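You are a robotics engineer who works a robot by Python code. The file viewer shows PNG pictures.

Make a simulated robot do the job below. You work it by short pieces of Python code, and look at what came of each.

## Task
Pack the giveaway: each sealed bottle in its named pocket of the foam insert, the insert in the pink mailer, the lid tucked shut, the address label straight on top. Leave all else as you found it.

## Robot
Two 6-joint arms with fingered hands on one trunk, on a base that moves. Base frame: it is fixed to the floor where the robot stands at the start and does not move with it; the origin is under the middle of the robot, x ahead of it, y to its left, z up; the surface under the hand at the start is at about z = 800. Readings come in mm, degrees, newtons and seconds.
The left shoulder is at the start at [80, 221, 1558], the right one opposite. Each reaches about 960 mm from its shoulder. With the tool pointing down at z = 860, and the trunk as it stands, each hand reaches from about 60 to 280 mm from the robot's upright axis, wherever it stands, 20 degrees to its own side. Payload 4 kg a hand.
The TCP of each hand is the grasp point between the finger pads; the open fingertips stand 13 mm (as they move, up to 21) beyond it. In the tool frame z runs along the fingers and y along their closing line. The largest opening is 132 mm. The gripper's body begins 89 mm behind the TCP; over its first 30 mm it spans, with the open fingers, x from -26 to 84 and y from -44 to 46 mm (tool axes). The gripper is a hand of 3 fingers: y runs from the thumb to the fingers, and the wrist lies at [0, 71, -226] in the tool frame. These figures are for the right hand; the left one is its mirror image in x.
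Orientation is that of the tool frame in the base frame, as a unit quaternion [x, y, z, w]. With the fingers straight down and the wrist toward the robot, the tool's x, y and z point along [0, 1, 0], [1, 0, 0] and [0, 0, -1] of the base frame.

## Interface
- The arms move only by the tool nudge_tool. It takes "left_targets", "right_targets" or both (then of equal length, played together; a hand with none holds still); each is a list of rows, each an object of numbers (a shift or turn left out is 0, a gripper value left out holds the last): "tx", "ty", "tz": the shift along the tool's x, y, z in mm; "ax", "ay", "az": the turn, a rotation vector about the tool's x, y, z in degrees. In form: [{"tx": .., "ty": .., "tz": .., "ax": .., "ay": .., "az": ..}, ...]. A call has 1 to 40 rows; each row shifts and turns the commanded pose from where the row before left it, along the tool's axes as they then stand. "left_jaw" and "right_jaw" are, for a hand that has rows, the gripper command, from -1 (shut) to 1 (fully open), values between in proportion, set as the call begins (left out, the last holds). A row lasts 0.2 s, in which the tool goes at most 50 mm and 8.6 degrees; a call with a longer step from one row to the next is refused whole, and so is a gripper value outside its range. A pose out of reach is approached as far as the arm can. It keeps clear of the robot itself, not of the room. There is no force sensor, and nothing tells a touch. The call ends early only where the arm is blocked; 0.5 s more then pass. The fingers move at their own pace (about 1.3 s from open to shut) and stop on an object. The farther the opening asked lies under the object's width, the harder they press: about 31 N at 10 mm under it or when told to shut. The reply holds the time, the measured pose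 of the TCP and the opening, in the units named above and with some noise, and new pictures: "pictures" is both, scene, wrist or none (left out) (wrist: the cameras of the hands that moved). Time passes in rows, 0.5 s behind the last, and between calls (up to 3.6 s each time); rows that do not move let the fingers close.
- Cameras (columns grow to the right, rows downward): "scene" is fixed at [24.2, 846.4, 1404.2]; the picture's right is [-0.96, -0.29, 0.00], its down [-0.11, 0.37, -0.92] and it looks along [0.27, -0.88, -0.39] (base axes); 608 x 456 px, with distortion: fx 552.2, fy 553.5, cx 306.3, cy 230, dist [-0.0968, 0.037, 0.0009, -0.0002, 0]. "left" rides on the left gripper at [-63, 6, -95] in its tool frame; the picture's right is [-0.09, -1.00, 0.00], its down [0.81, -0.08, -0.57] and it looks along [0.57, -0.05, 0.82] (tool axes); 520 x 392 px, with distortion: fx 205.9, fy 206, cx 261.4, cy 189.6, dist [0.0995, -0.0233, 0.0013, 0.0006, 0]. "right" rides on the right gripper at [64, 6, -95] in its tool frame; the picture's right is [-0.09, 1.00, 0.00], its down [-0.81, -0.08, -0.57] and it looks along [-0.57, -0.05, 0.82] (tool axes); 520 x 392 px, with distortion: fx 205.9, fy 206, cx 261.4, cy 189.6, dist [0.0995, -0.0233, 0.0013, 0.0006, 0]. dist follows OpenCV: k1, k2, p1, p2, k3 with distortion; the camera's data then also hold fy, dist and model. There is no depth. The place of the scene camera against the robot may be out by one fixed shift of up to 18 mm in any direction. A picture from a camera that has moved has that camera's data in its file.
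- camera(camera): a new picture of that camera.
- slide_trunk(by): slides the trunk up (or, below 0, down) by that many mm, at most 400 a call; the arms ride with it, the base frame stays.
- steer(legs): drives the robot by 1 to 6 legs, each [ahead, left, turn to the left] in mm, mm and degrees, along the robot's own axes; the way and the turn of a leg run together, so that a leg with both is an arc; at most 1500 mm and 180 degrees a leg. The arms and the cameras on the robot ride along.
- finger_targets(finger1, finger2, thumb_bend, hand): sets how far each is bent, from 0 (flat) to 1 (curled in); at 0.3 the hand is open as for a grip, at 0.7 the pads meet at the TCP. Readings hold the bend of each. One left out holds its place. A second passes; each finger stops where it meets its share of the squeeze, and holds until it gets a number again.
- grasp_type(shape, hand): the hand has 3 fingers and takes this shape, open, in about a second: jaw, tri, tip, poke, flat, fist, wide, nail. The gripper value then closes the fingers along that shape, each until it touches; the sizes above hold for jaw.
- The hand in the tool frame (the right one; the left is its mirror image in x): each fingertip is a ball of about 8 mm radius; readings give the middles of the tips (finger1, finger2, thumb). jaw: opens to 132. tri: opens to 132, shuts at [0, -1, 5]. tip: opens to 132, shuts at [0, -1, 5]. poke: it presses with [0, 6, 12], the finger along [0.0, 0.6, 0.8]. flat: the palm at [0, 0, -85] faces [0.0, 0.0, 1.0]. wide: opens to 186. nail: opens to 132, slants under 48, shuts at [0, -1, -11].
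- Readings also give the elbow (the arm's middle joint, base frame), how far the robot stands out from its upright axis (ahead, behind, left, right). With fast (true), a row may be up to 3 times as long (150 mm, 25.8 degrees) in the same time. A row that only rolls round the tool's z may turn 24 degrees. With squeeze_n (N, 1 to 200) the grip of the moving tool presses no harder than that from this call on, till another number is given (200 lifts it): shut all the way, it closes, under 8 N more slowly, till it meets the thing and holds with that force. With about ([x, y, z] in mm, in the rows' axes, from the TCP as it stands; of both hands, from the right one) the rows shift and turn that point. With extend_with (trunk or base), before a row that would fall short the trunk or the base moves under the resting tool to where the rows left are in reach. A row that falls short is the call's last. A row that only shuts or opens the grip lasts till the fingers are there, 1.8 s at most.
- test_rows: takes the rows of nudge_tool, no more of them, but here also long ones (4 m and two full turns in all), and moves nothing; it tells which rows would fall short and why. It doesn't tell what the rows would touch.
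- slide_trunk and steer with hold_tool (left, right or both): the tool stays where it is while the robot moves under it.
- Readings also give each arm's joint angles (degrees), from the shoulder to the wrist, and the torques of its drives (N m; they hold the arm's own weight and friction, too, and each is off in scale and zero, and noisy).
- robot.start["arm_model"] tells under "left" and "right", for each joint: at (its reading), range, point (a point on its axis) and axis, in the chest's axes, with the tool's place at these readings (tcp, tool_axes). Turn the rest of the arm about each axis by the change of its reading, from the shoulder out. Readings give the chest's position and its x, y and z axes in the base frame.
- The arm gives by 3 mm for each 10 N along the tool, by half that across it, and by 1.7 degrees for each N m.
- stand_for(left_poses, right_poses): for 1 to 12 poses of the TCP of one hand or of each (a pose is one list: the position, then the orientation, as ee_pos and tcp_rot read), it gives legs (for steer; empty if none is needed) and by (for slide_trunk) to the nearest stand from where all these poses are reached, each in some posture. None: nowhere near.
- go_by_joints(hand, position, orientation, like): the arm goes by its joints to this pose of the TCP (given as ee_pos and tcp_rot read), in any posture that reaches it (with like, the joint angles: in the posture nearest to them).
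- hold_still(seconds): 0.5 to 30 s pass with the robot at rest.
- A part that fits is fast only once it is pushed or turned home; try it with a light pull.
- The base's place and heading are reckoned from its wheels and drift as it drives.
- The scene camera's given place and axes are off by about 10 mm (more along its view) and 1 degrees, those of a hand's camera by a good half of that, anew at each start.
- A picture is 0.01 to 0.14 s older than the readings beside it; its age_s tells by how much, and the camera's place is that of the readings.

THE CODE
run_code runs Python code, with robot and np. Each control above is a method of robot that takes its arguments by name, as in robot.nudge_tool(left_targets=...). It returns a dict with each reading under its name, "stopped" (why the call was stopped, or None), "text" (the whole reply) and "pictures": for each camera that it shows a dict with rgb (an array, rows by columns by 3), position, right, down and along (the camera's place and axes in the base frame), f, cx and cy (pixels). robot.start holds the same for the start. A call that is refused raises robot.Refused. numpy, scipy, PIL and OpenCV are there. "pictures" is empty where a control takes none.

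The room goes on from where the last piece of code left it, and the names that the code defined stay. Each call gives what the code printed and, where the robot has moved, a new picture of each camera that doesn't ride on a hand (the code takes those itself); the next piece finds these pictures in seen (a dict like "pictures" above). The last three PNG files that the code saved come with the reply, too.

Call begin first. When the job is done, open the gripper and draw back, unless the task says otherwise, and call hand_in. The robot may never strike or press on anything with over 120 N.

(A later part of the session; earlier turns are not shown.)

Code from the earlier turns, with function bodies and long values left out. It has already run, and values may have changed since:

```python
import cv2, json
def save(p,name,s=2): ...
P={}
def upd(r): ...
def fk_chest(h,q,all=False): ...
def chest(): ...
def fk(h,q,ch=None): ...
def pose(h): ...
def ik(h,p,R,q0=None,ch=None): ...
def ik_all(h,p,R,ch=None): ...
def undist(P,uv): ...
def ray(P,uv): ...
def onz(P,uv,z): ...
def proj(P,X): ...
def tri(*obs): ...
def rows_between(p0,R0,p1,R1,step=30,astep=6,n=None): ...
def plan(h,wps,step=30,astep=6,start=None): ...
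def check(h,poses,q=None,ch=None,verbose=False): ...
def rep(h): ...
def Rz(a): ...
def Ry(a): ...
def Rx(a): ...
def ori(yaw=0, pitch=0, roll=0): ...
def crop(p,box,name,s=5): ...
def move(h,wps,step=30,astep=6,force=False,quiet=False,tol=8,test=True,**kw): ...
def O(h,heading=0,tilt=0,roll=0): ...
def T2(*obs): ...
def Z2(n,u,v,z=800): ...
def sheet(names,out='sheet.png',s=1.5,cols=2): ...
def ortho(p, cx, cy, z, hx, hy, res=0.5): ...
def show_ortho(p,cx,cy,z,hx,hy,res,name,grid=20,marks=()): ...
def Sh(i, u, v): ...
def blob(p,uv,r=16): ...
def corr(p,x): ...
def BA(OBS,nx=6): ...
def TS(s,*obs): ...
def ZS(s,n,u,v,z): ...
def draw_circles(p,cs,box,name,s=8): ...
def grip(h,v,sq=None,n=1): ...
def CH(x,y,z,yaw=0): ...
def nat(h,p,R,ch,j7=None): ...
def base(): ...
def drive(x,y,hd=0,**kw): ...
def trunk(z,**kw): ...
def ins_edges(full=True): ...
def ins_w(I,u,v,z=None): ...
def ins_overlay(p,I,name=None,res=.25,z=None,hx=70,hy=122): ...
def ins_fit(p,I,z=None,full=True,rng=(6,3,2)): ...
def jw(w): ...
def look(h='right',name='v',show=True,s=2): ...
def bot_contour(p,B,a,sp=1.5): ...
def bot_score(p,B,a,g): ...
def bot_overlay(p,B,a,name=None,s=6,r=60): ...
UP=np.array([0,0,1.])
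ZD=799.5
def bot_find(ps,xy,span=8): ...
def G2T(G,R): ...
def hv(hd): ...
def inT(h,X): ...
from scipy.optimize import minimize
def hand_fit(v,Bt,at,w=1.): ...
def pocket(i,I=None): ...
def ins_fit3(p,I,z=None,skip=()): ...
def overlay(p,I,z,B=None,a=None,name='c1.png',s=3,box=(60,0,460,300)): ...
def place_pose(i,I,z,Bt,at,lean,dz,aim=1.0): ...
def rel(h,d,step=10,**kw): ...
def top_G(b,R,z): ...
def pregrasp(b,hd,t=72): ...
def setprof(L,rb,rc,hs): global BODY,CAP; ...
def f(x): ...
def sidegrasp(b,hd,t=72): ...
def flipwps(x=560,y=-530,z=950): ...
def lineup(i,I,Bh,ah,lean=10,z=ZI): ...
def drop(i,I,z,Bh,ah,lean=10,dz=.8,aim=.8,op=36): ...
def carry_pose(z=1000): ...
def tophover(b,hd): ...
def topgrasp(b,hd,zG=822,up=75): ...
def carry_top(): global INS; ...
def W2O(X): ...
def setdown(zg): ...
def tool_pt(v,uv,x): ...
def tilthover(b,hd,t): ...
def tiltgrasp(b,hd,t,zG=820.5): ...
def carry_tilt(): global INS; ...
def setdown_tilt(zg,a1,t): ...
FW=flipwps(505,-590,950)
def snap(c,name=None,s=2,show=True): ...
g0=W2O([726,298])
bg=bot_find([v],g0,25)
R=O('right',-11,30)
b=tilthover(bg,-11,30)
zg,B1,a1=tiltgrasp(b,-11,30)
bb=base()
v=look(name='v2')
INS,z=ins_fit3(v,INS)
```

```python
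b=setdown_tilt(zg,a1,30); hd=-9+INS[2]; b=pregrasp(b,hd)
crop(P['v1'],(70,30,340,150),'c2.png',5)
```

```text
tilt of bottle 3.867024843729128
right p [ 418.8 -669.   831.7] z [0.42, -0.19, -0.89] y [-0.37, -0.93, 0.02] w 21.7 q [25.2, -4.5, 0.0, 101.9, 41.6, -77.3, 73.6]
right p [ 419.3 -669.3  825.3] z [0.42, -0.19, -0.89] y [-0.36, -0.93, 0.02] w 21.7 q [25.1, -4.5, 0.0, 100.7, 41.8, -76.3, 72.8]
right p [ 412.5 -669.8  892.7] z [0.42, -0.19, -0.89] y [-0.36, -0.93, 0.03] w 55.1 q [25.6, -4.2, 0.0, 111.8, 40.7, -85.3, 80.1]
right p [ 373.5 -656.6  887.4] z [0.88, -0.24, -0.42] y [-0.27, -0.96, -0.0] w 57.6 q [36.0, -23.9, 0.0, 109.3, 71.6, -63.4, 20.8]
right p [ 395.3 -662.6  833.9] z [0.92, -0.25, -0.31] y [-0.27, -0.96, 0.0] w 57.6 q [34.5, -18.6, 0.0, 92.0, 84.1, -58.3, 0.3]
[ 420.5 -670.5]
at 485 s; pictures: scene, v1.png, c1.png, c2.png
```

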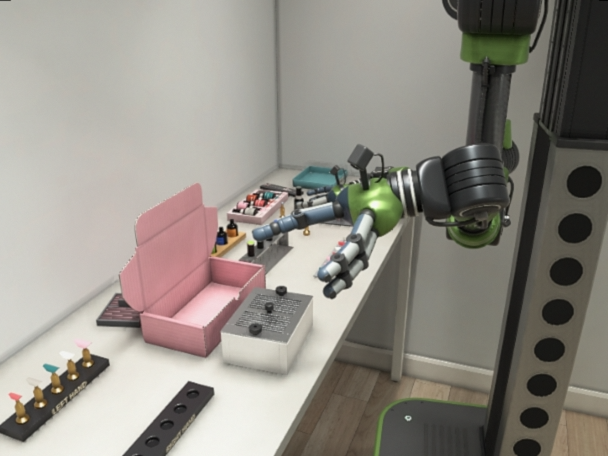

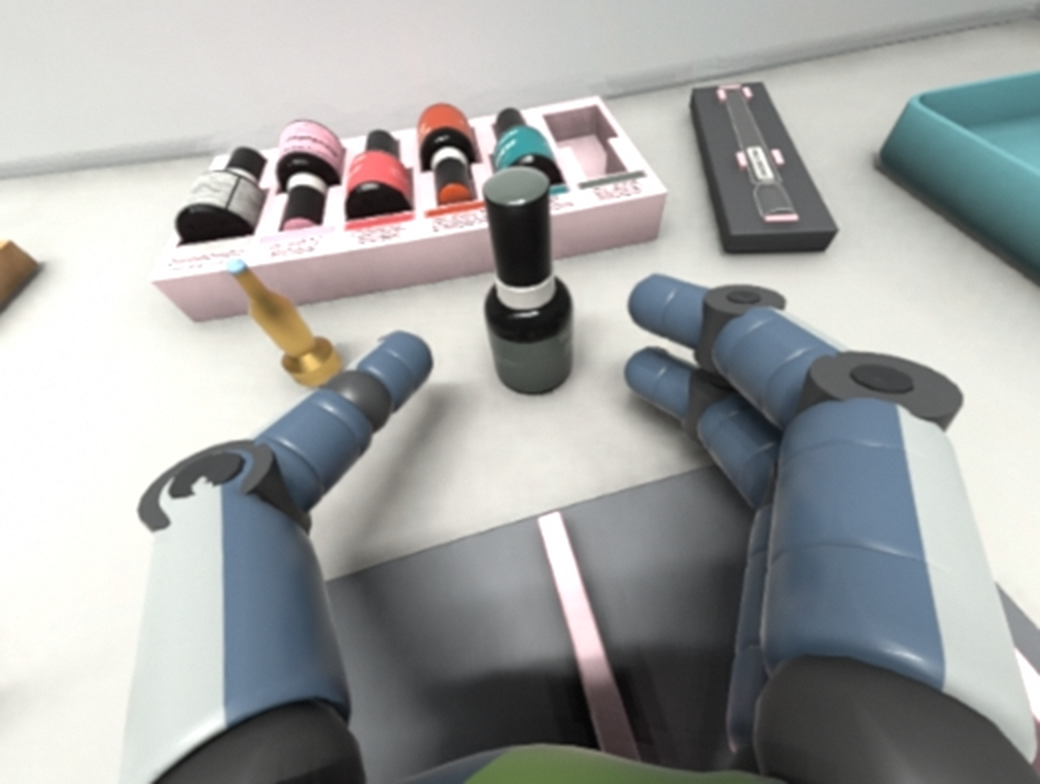

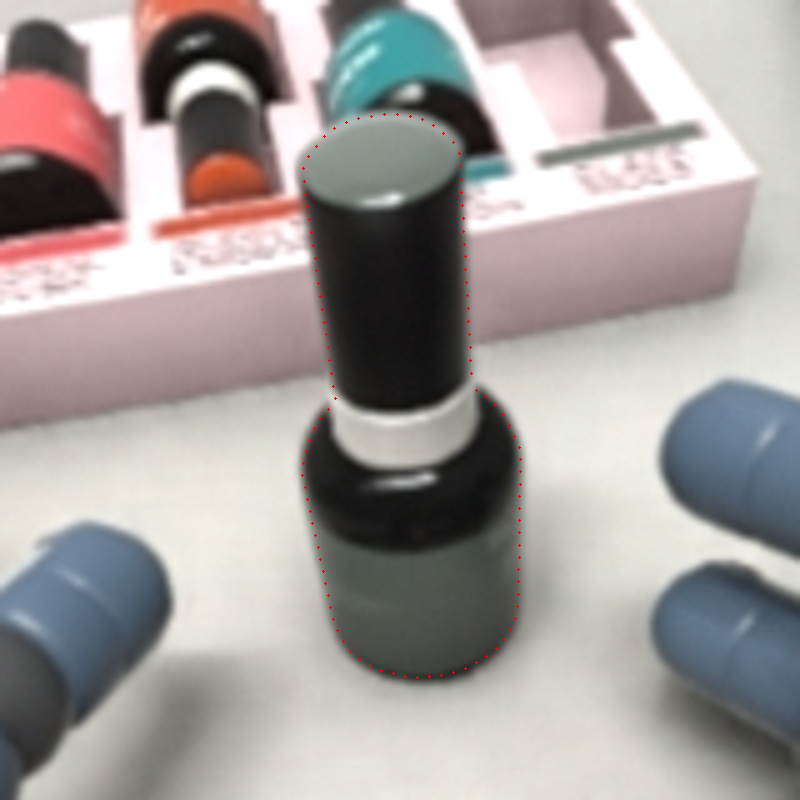

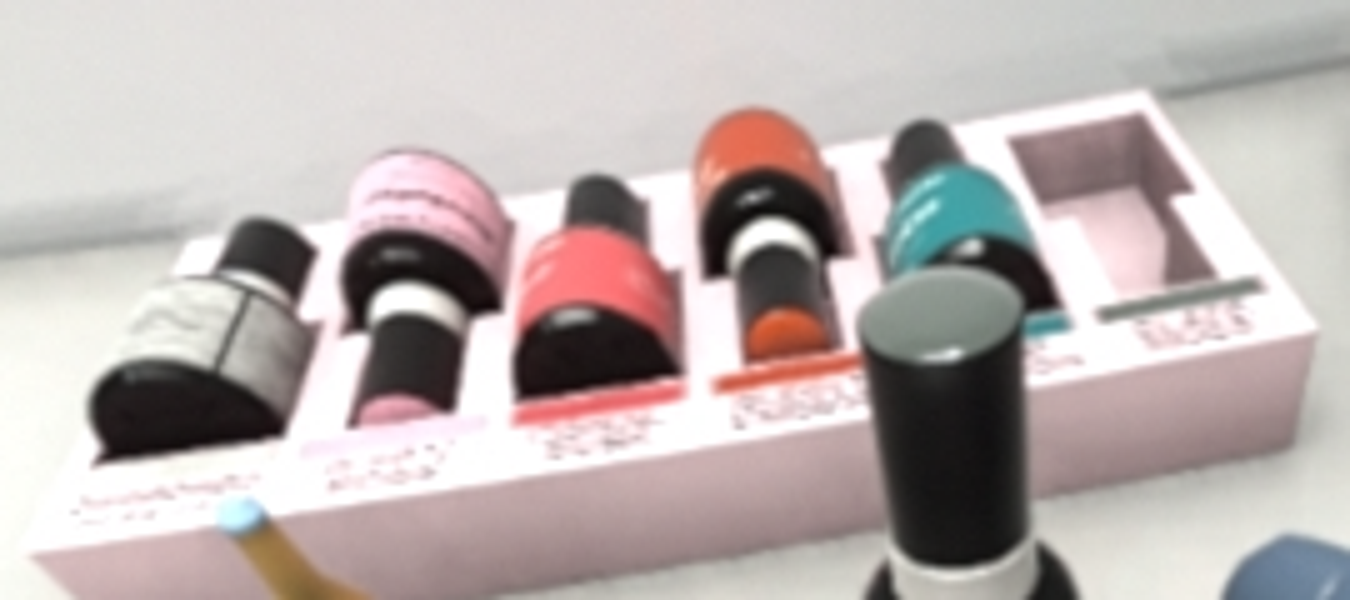

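```python
Bh,ah=sidegrasp(b,hd)
FW=flipwps(480,-660,950); move('right',FW,astep=8)
INS,z,B2,a2=lineup(6,INS,Bh,ah,11)
```

```text
right p [ 418.6 -670.6  821.9] z [0.92, -0.25, -0.31] y [-0.27, -0.96, -0.0] w 57.6 q [33.1, -14.8, 0.0, 86.8, 85.3, -56.8, -1.2]
40.2 25.5 [[11.7, 20.0, 5.1], [-11.6, 21.2, 5.1], [0.1, -21.8, 3.7]]
in hand [-19.9   1.1  10. ]
right p [ 416.6 -668.8  910.4] z [0.92, -0.25, -0.31] y [-0.27, -0.96, 0.0] w 25.9 q [33.0, -18.9, 0.0, 105.6, 76.1, -59.2, 16.0]
in-hand change [ 0.3 -0.8 -1.7  2.6  1.3] score 8.1
[[12.8, 19.7, 4.9], [-11.9, 20.1, 4.4], [-0.1, -20.6, 4.4]]
right p [ 529.8 -673.4  898.5] z [0.27, 0.0, -0.96] y [-0.0, 1.0, -0.0] w 24.8 q [7.0, 18.2, 0.0, 87.6, -37.8, -85.6, -95.2]
right p [ 549.3 -735.4  870.5] z [0.19, -0.01, -0.98] y [0.09, 1.0, 0.01] w 24.8 q [12.7, 26.6, 0.0, 70.6, -38.3, -82.5, -93.3]
insert [537.95, -649.88, -6.52, 823.23] 6.43
right p [ 550.4 -740.8  849.6] z [0.19, -0.02, -0.98] y [0.09, 1.0, -0.0] w 24.8 q [13.0, 27.0, 0.0, 66.7, -39.1, -79.4, -91.2]
insert [538.77, -649.01, -6.49, 820.92] 5.63
in-hand change [-0.6 -1.1  1.3 -1.7 -0.6] score 6.8
[-20.1  -1.1  10. ] [0.947, 0.013, -0.321] to go [ -0.9   2.7 -10.4]
at 503 s; pictures: scene, c1.png
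```

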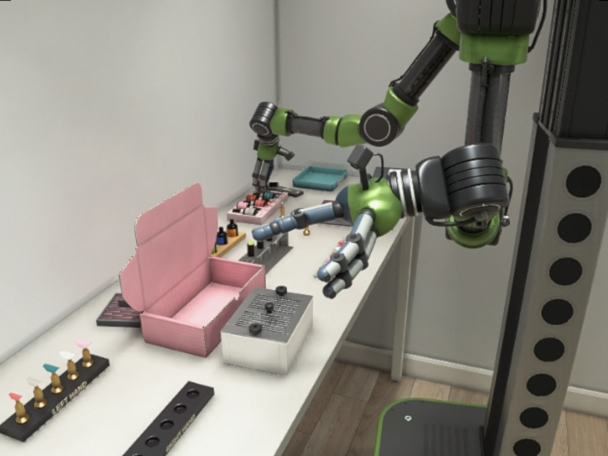

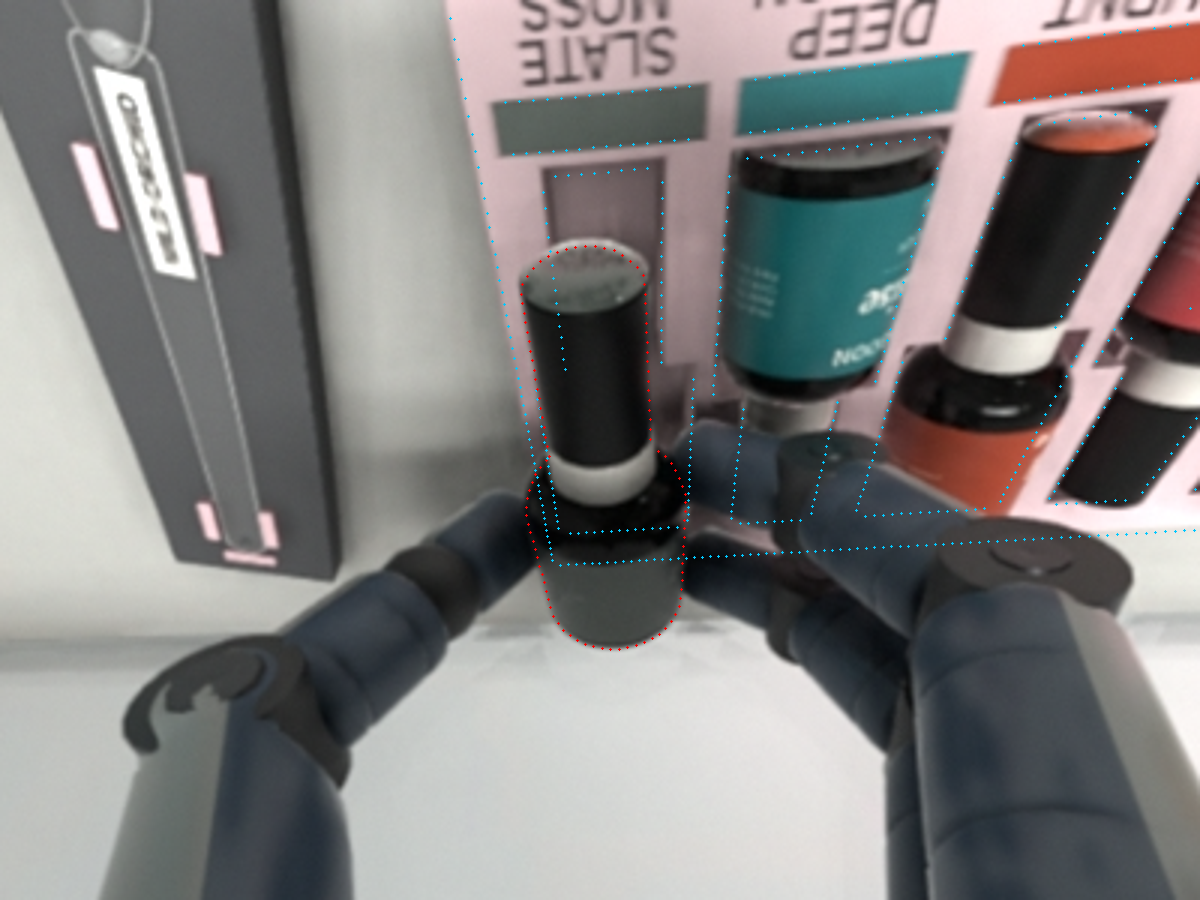

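```python
v=P['v2']
for I0 in([537.2,-648.8,-6.45],[536.8,-649,-6.4]): I,z=ins_fit3(v,np.array(I0),822.8)
p,R=v['tcp']; overlay(v,np.array([537.0,-648.9,-6.45]),822.7,p+R@B2,R@a2)
```

```text
insert [538.99, -649.13, -6.66, 820.86] 5.6
insert [538.77, -649.02, -6.5, 820.93] 5.57
at 503 s; pictures: c1.png
```

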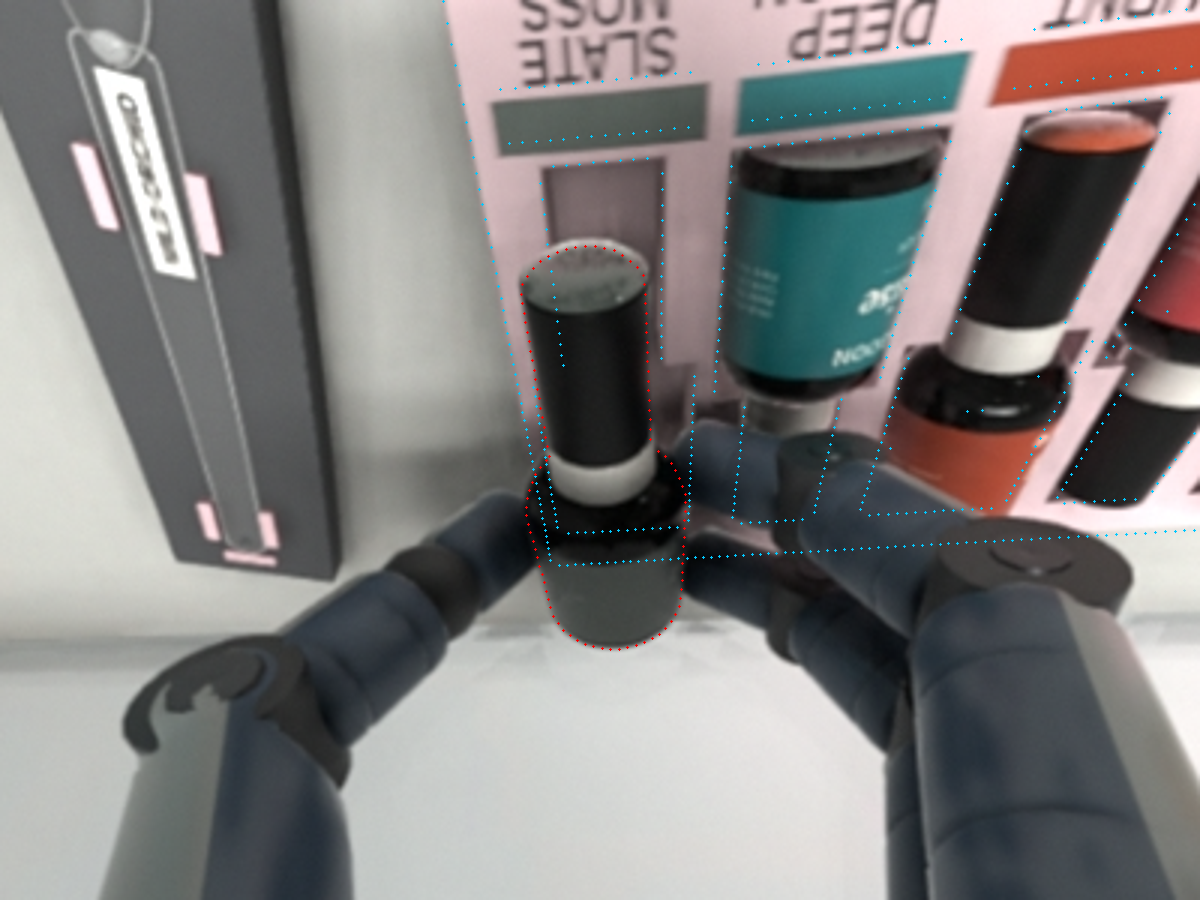

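```python
_ie=ins_edges
def ins_edges(full=True):
    return [(a+[1.0,0],b+[1.0,0],k) if k=='s' else (a,b,k) for a,b,k in _ie(full)]
INS,z=ins_fit3(v,np.array([537.0,-648.9,-6.45]),822.7)
INS,z=drop(6,INS,z,B2+[.3,0,0],a2,11,dz=2.3,op=35)
```

```text
insert [537.78, -648.97, -6.55, 820.97] 5.87
right p [ 547.3 -738.3  841.5] z [0.19, -0.02, -0.98] y [0.1, 0.99, -0.0] w 23.5 q [12.7, 26.8, 0.0, 65.8, -39.4, -79.0, -89.9]
insert [537.13, -650.29, -6.64, 821.62] 5.73
last [-0.4  0.9 -2.1]
36.3
right p [ 540.5 -737.9  874.3] z [0.19, -0.02, -0.98] y [0.1, 0.99, -0.0] w 35.6 q [12.8, 25.3, 0.0, 73.5, -38.8, -83.8, -93.9]
at 509 s; pictures: scene, v1.png, v2.png
```

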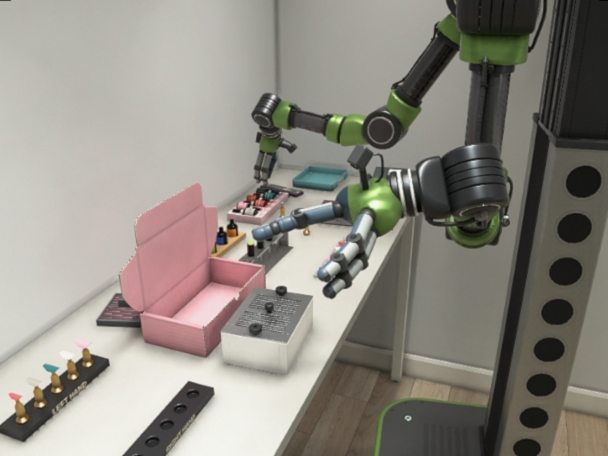

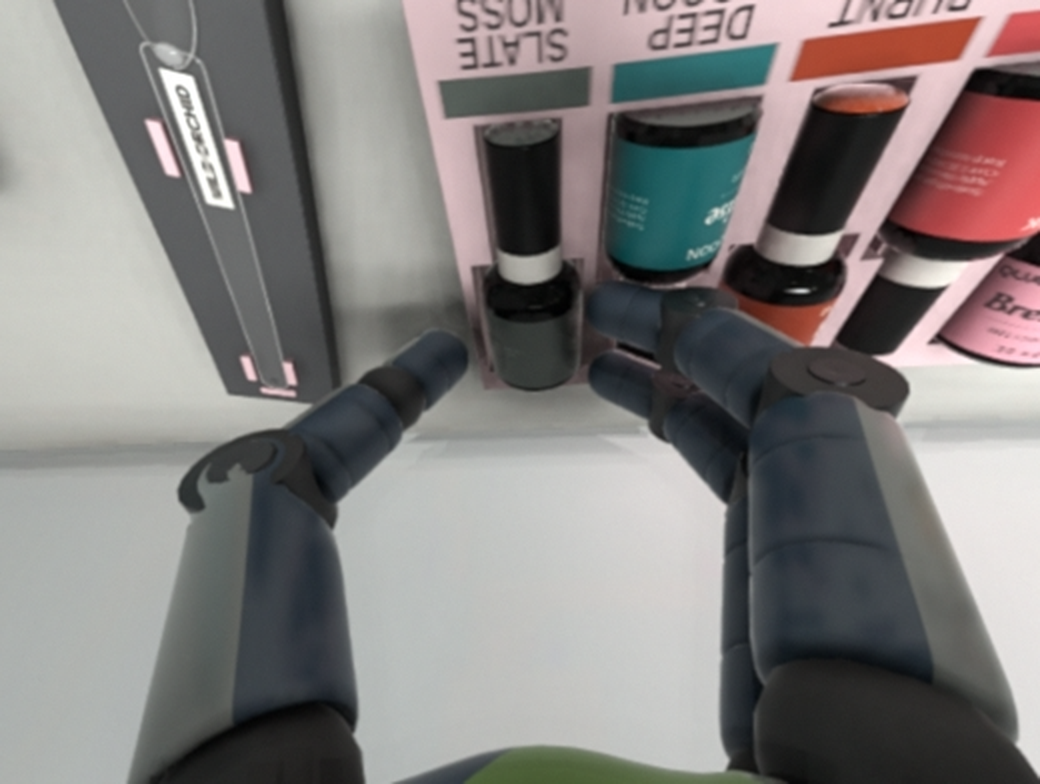

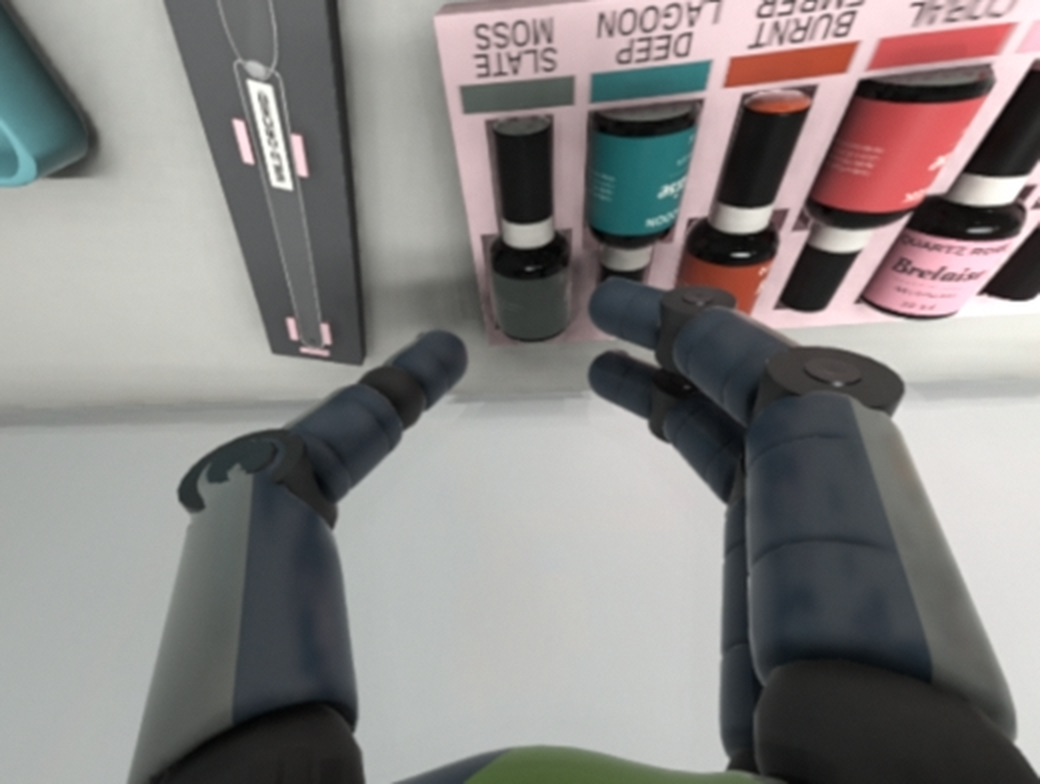

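```python
move('right',FW[::-1],astep=8,right_jaw=1)
c=INS
move('right',[(ins_w(c,-75,0,870),O('right',c[2],75))]); look(name='i1',s=3)
move('right',[(ins_w(c,-10,0,885),O('right',c[2],35))]); look(name='i2',s=3)
move('right',[(ins_w(c,-15,15,900),O('right',c[2]-40,35)),(ins_w(c,-15,60,890),O('right',c[2]-75,45))]); look(name='i3',s=3);
```

```text
right p [ 481.7 -658.1  951.7] z [0.85, 0.0, -0.53] y [0.0, -1.0, -0.0] w 130.6 q [31.0, -2.4, 0.0, 106.1, 63.4, -83.1, 40.4]
right p [ 461.8 -641.1  870. ] z [0.96, -0.11, -0.25] y [-0.12, -0.99, -0.0] w 130.6 q [29.0, -10.9, 0.0, 90.1, 83.0, -62.0, 3.4]
right p [ 528.6 -649.5  885. ] z [0.57, -0.06, -0.82] y [-0.12, -0.99, -0.0] w 130.6 q [21.5, 9.7, 0.0, 91.7, 47.8, -82.6, 64.0]
NOT MOVED: ik err 18.399984758752737 jump 9.86476834545266 [-10.9  13.3   0.   85.  -39.2 -57.6 172. ]
Traceback (most recent call last):
  File "code81", line 6, in <module>
    move('right',[(ins_w(c,-15,15,900),O('right',c[2]-40,35)),(ins_w(c,-15,60,890),O('right',c[2]-75,45))]); look(name='i3',s=3);
    ~~~~^^^^^^^^^^^^^^^^^^^^^^^^^^^^^^^^^^^^^^^^^^^^^^^^^^^^^^^^^^^^^^^^^^^^^^^^^^^^^^^^^^^^^^^^^^^^^^^^^^^
  File "code7", line 7, in move
    print('NOT MOVED: ik err',w,'jump',j,q); raise RuntimeError('ik')
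                                             ^^^^^^^^^^^^^^^^^^^^^^^^
RuntimeError: ik
at 519 s; pictures: scene, i1.png, i2.png
```

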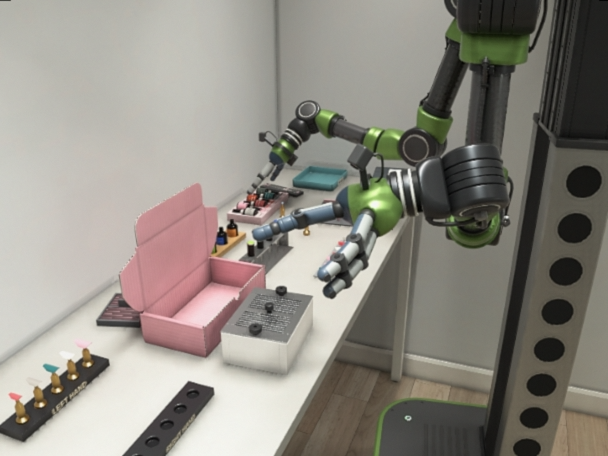

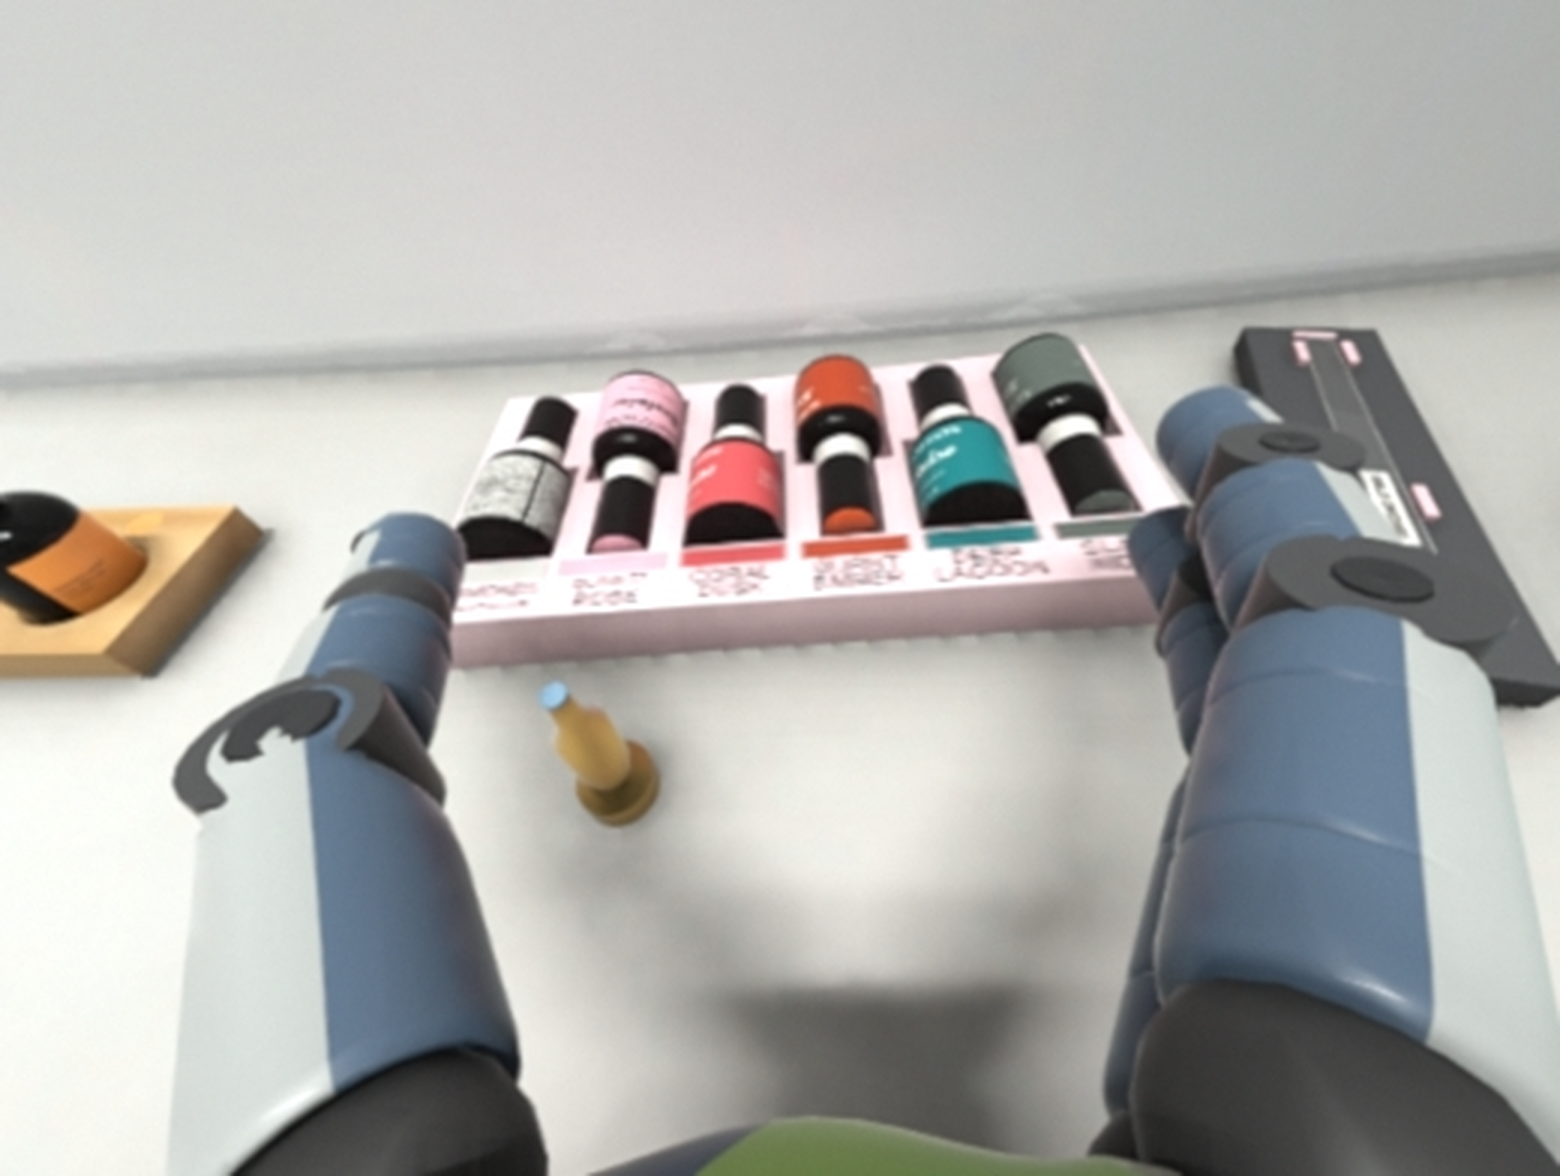

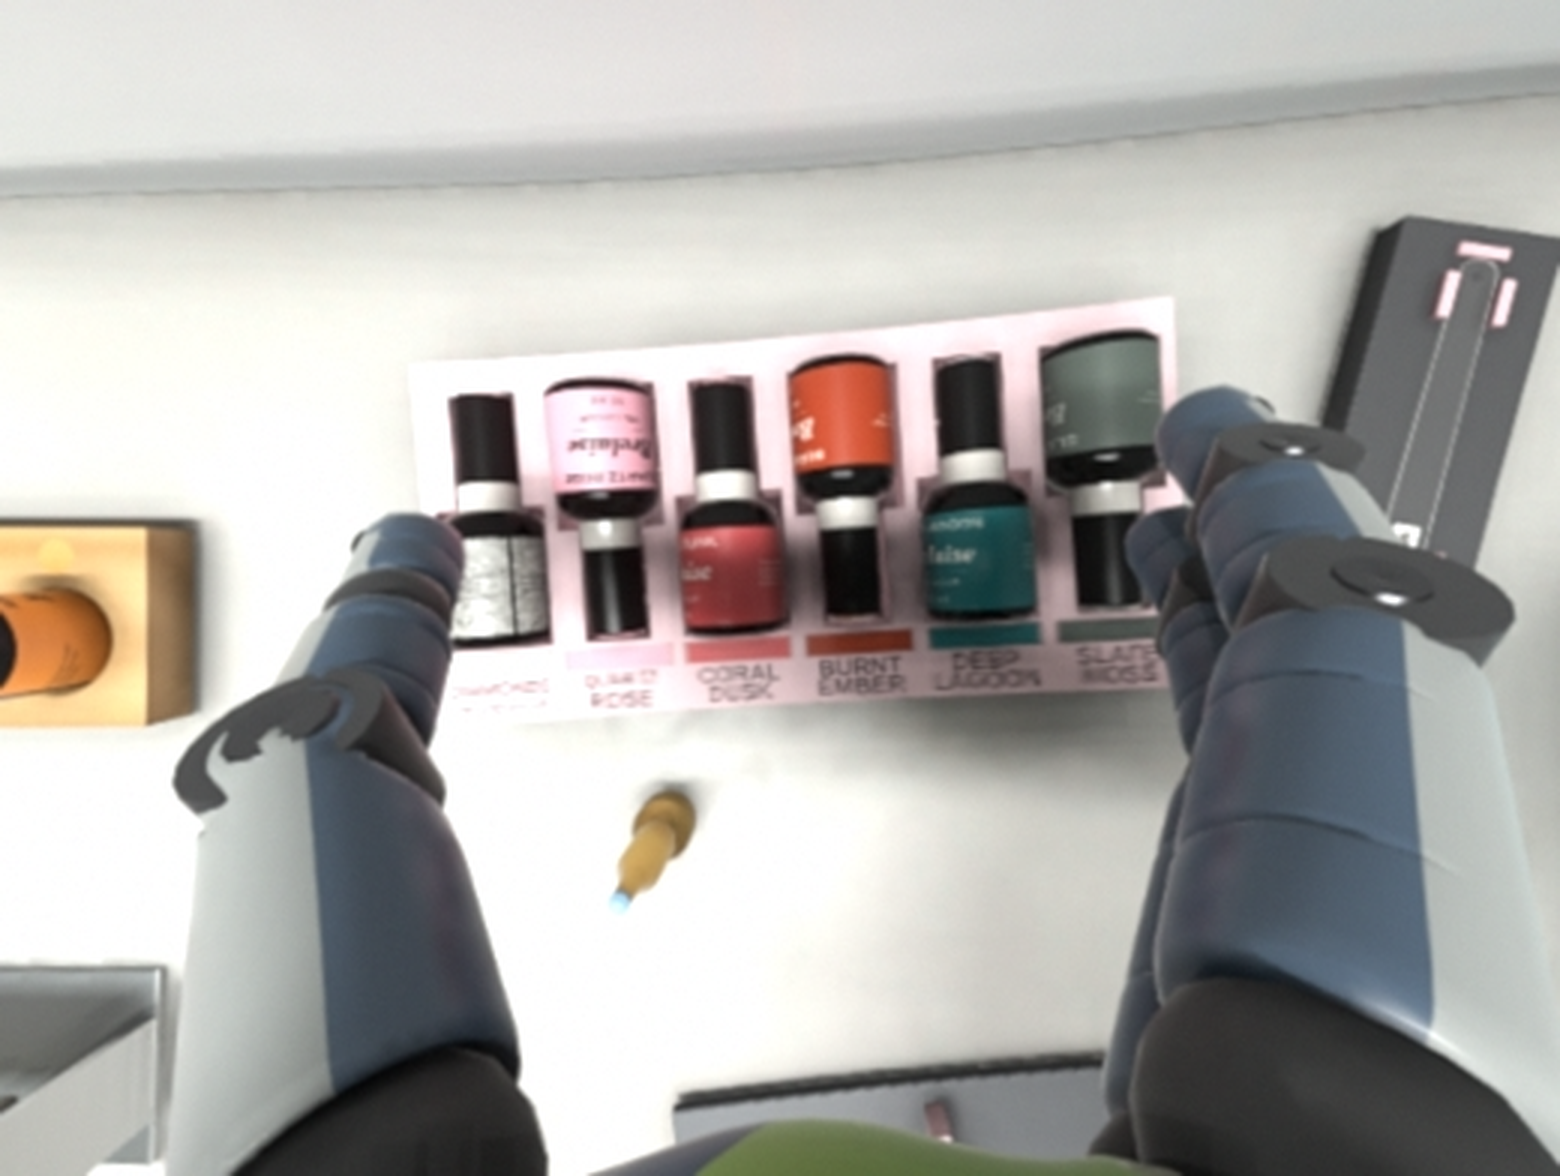

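```python
def seat_report(names,I,z):
    Is=[ins_fit3(P[n],ins_fit(P[n],I,z=z,rng=(4,1.5)),z) for n in names]
    gs=[cv2.GaussianBlur(P[n]['rgb'].astype(np.float32),(0,0),.7) for n in names]
    for i in range(1,7):
        def mk(x,J,zz):
            E,ph=pocket(i,J); h=hv(ph); l=np.cross(UP,h); B=E+h*x[0]+l*x[1]; B[2]=zz+x[2]
            return B,h*np.cos(np.radians(x[3]))+UP*np.sin(np.radians(x[3]))
        def f(x):
            s=0
            for n,g,(J,zz) in zip(names,gs,Is):
                B,a=mk(x,J,zz); s-=bot_score(P[n],B,a,g)
            return s
        best=min((minimize(f,x0,method='Nelder-Mead',options=dict(initial_simplex=np.vstack([x0,x0+np.diag([1,.7,1,2.])]),maxfev=200)) for x0 in(np.array([1,0,-3,0.]),np.array([1,0,0,0.]),np.array([1.5,0,-5,0.]))),key=lambda s:s.fun)
        print(i,'along,side,axis height,slope',best.x.round(1))
    return Is
Is=seat_report(['i1','i2'],INS,822.5); INS=Is[1][0]
```

```text
insert [536.66, -647.68, -6.82, 821.76] 8.43
insert [535.82, -646.6, -6.79, 822.58] 7.2
1 along,side,axis height,slope [ 0.6 -0.6  2.1 -1.9]
2 along,side,axis height,slope [1.7 1.5 0.9 2.6]
3 along,side,axis height,slope [-0.2 -0.7  5.4 -4.9]
4 along,side,axis height,slope [ 0.3 -1.  -1.   4.5]
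5 along,side,axis height,slope [ 0.2  0.9  2.4 -2.4]
6 along,side,axis height,slope [ 1.3 -1.1 -0.2  1.7]
at 519 s; pictures: none, as the robot has not moved
```

```python
INS_W=np.array([608,-589,-1.0])
move('right',[(ins_w(INS,-40,20,990),O('right',-6,48))])
M0=W2O([491,-14]); mh=-3.6+INS[2]-INS_W[2]; print(M0,mh)
tb=M0-hv(mh)[:2]*640
b0=base(); drive(b0[0]-110,b0[1]+10,mh); drive(tb[0]-20,tb[1],mh); rep('right'); rep('left')
def Mw(u,v,z,M=None):
    M=MB if M is None else M; return ins_w(M,u,v,z)
MB=np.array([M0[0],M0[1],mh])
move('right',[(Mw(-50,-150,1000),O('right',mh,50)),(Mw(-25,0,965),O('right',mh,40))]); look(name='m1',s=3);
```

```text
right p [ 498.6 -622.3  990.2] z [0.74, -0.09, -0.67] y [-0.11, -0.99, 0.01] w 130.6 q [20.8, 0.9, 0.0, 114.2, 50.4, -82.2, 65.3]
[477.5 -62.7] -9.39397862157054
base [-212.  -300.1   -9.8] None [-210.7, -303.0, 1404.7]
base [-173.4   40.8   -9.3] None [-172.8, 35.5, 1405.0]
right p [ 369.3 -359.4  989.7] z [0.71, -0.2, -0.67] y [-0.27, -0.96, 0.0] w 130.6 q [20.9, 1.0, 0.0, 114.2, 50.5, -82.3, 65.3]
left p [ 240.9  565.9 1120.4] z [0.78, 0.55, -0.31] y [-0.58, 0.82, 0.0] w 131.7 q [82.1, -10.9, 0.0, 134.8, 72.5, -88.4, 47.2]
right p [453.8 -58.3 964.7] z [0.64, -0.11, -0.76] y [-0.16, -0.99, 0.0] w 130.6 q [-21.2, 10.5, 0.0, 101.8, 27.7, -65.3, 95.0]
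at 529 s; pictures: scene, m1.png
```

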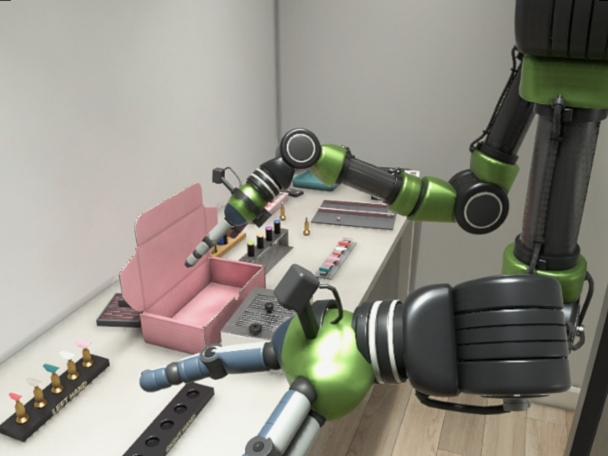

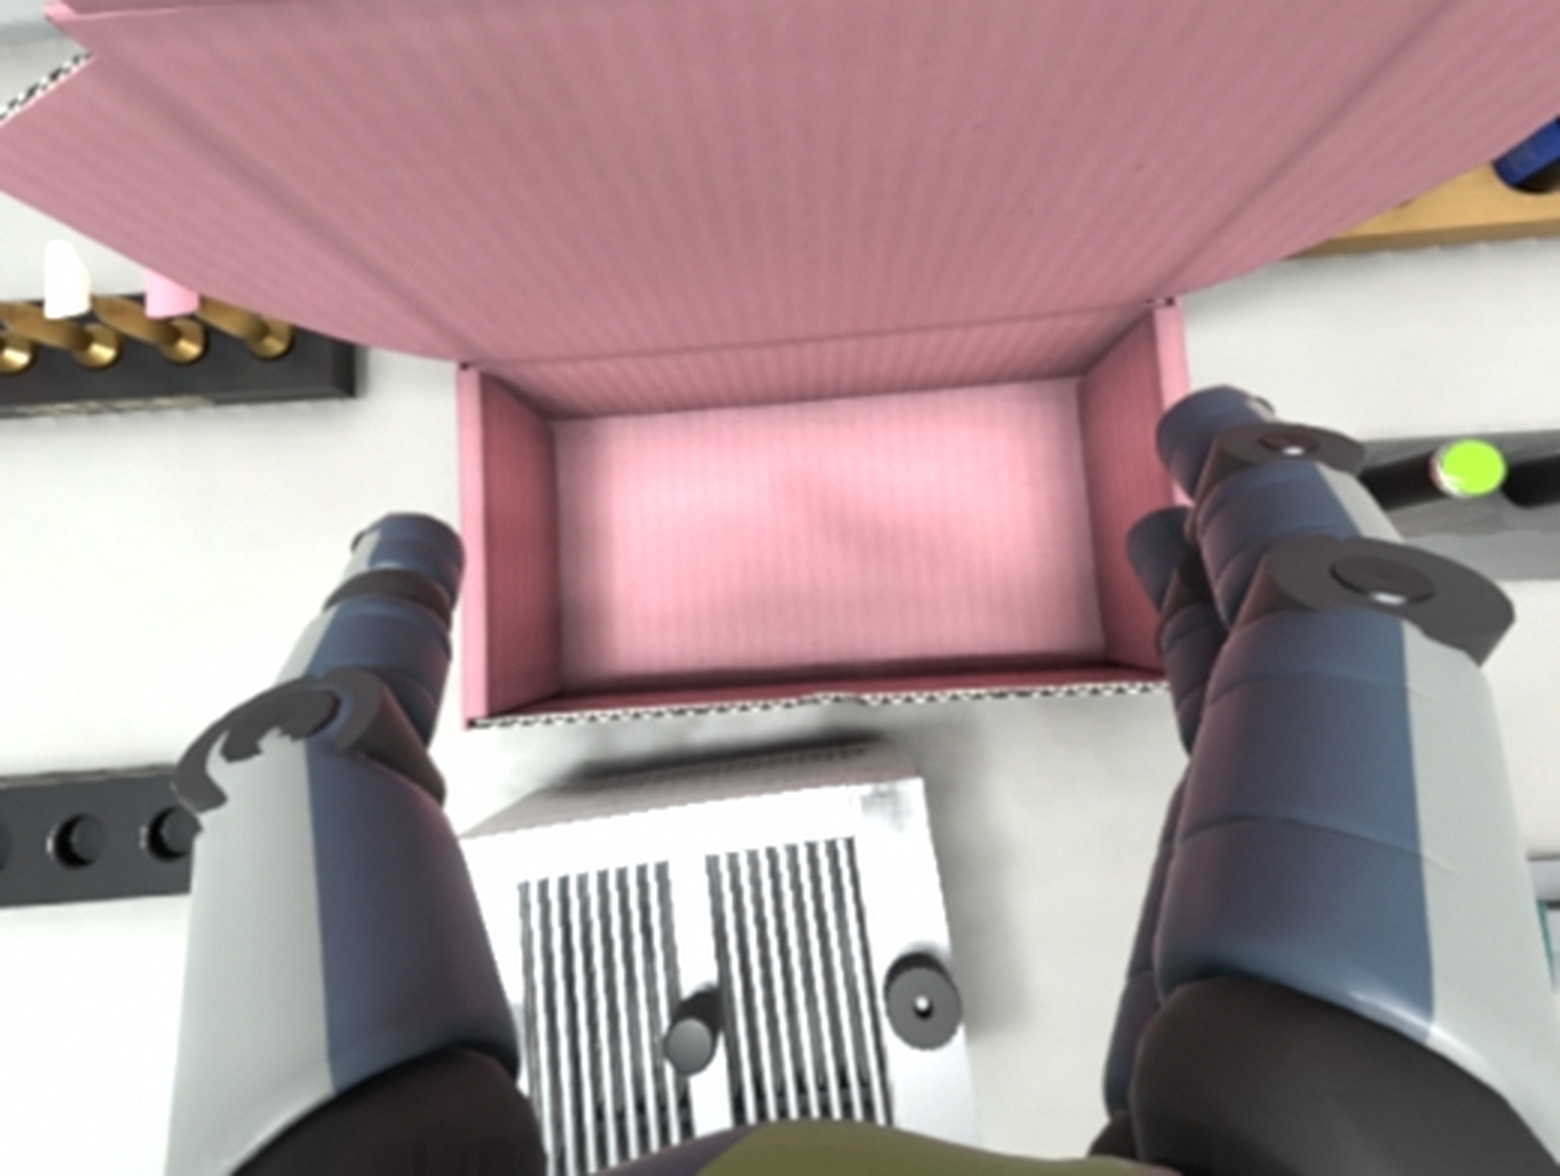

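```python
move('right',[(Mw(-90,0,960),O('right',mh,80))]); look(name='m2',s=3)
move('right',[(Mw(-70,-130,1000),O('right',mh+10,60)),(Mw(-60,-330,1040),O('right',mh,55))])
LV=[(Mw(-60,150,1000),O('left',mh,50)),(Mw(-25,10,965),O('left',mh,40)),(Mw(-90,10,960),O('left',mh,78)),(Mw(-60,60,990),O('left',mh+50,35)),(Mw(-50,110,980),O('left',mh+90,12))]
move('left',[(Mw(-150,380,1080),O('left',mh+15,60))])
for i,w in enumerate(LV):
    move('left',[w]); look('left','lc%d'%i,show=False)
sheet(['lc%d'%i for i in range(5)])
```

```text
right p [388.7 -48.4 962. ] z [0.97, -0.16, -0.17] y [-0.16, -0.99, 0.0] w 130.6 q [-30.3, -11.0, 0.0, 102.6, 48.4, -13.8, 47.5]
right p [ 363.4 -380.4 1040.4] z [0.81, -0.14, -0.57] y [-0.17, -0.99, -0.0] w 130.6 q [27.7, 3.5, 0.0, 116.3, 59.6, -89.8, 58.0]
left p [ 390.5  338.2 1079.5] z [0.86, 0.09, -0.5] y [-0.1, 0.99, 0.01] w 131.7 q [40.3, -8.3, 0.0, 133.3, 59.7, -87.1, 60.1]
left p [ 440.1   91.  1000.9] z [0.76, -0.13, -0.64] y [0.17, 0.99, -0.01] w 131.7 q [0.9, -3.0, 0.0, 119.2, 43.6, -72.2, 73.6]
left p [453.9 -46.1 966.2] z [0.63, -0.1, -0.77] y [0.16, 0.99, 0.0] w 131.7 q [-18.1, 9.2, 0.0, 103.8, 29.3, -67.3, 93.4]
left p [391.3 -37.2 959.1] z [0.96, -0.16, -0.21] y [0.17, 0.99, 0.0] w 131.7 q [-25.9, -12.7, 0.0, 105.0, 52.2, -18.7, 44.5]
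left p [426.    6.2 989.8] z [0.43, 0.37, -0.82] y [-0.65, 0.76, -0.01] w 131.7 q [-28.5, 11.4, 0.0, 107.2, -18.8, -70.8, 154.2]
NOT MOVED: ik err 81.06126829524003 jump 4.933849741675772 [-12.5  19.6   0.  102.2 -10.2 -83.  172. ]
Traceback (most recent call last):
  File "code84", line 7, in <module>
    move('left',[w]); look('left','lc%d'%i,show=False)
    ~~~~^^^^^^^^^^^^
  File "code7", line 7, in move
    print('NOT MOVED: ik err',w,'jump',j,q); raise RuntimeError('ik')
                                             ^^^^^^^^^^^^^^^^^^^^^^^^
RuntimeError: ik
at 549 s; pictures: scene, m2.png
```

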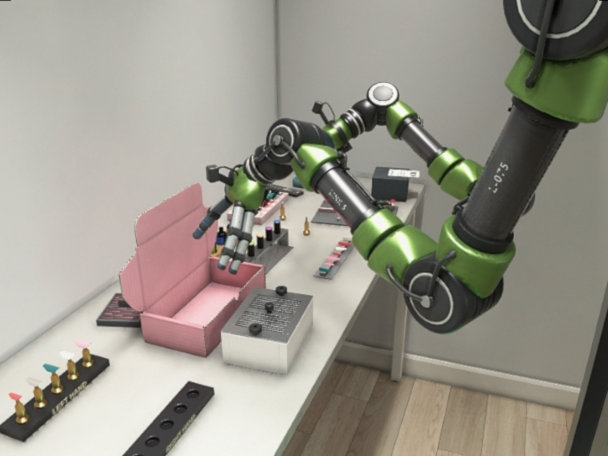

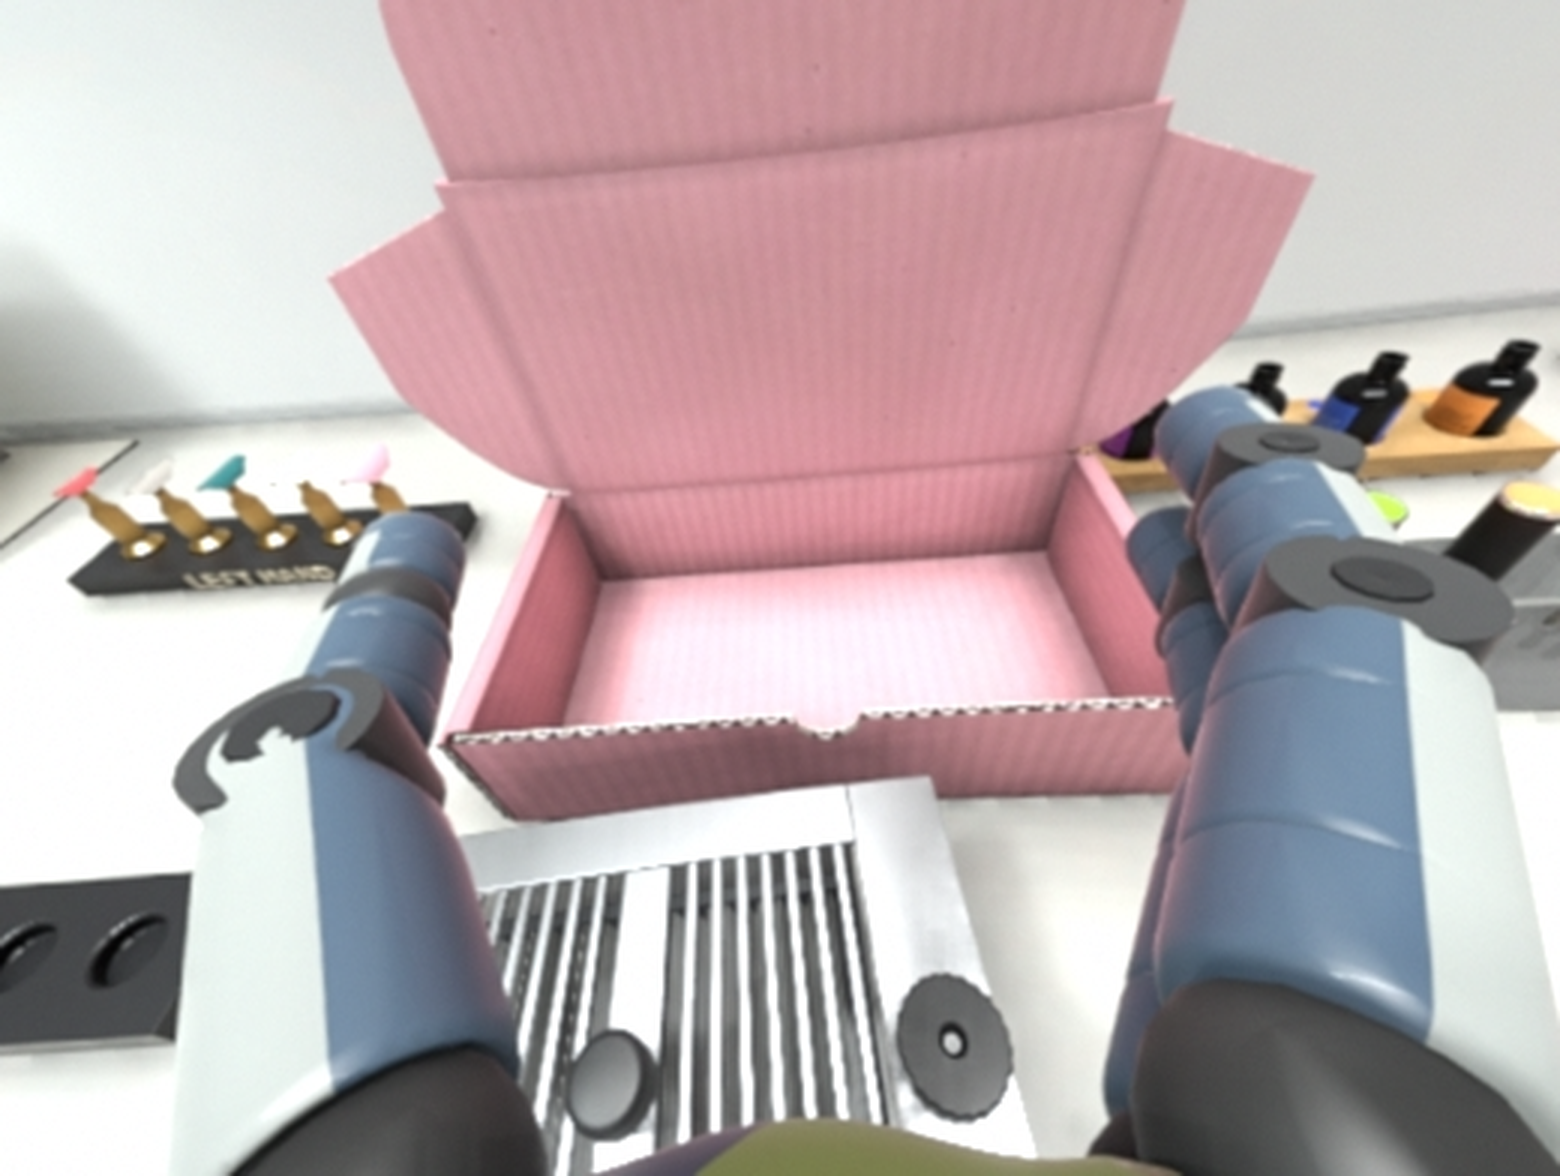

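```python
move('left',[(Mw(-80,160,1020),O('left',mh,52))])
sheet(['lc%d'%i for i in range(4)])
```

```text
left p [ 426.5  108.6 1019.4] z [0.78, -0.14, -0.61] y [0.17, 0.99, -0.0] w 131.7 q [3.4, -5.4, 0.0, 124.1, 45.0, -74.3, 71.9]
at 551 s; pictures: scene, sheet.png
```

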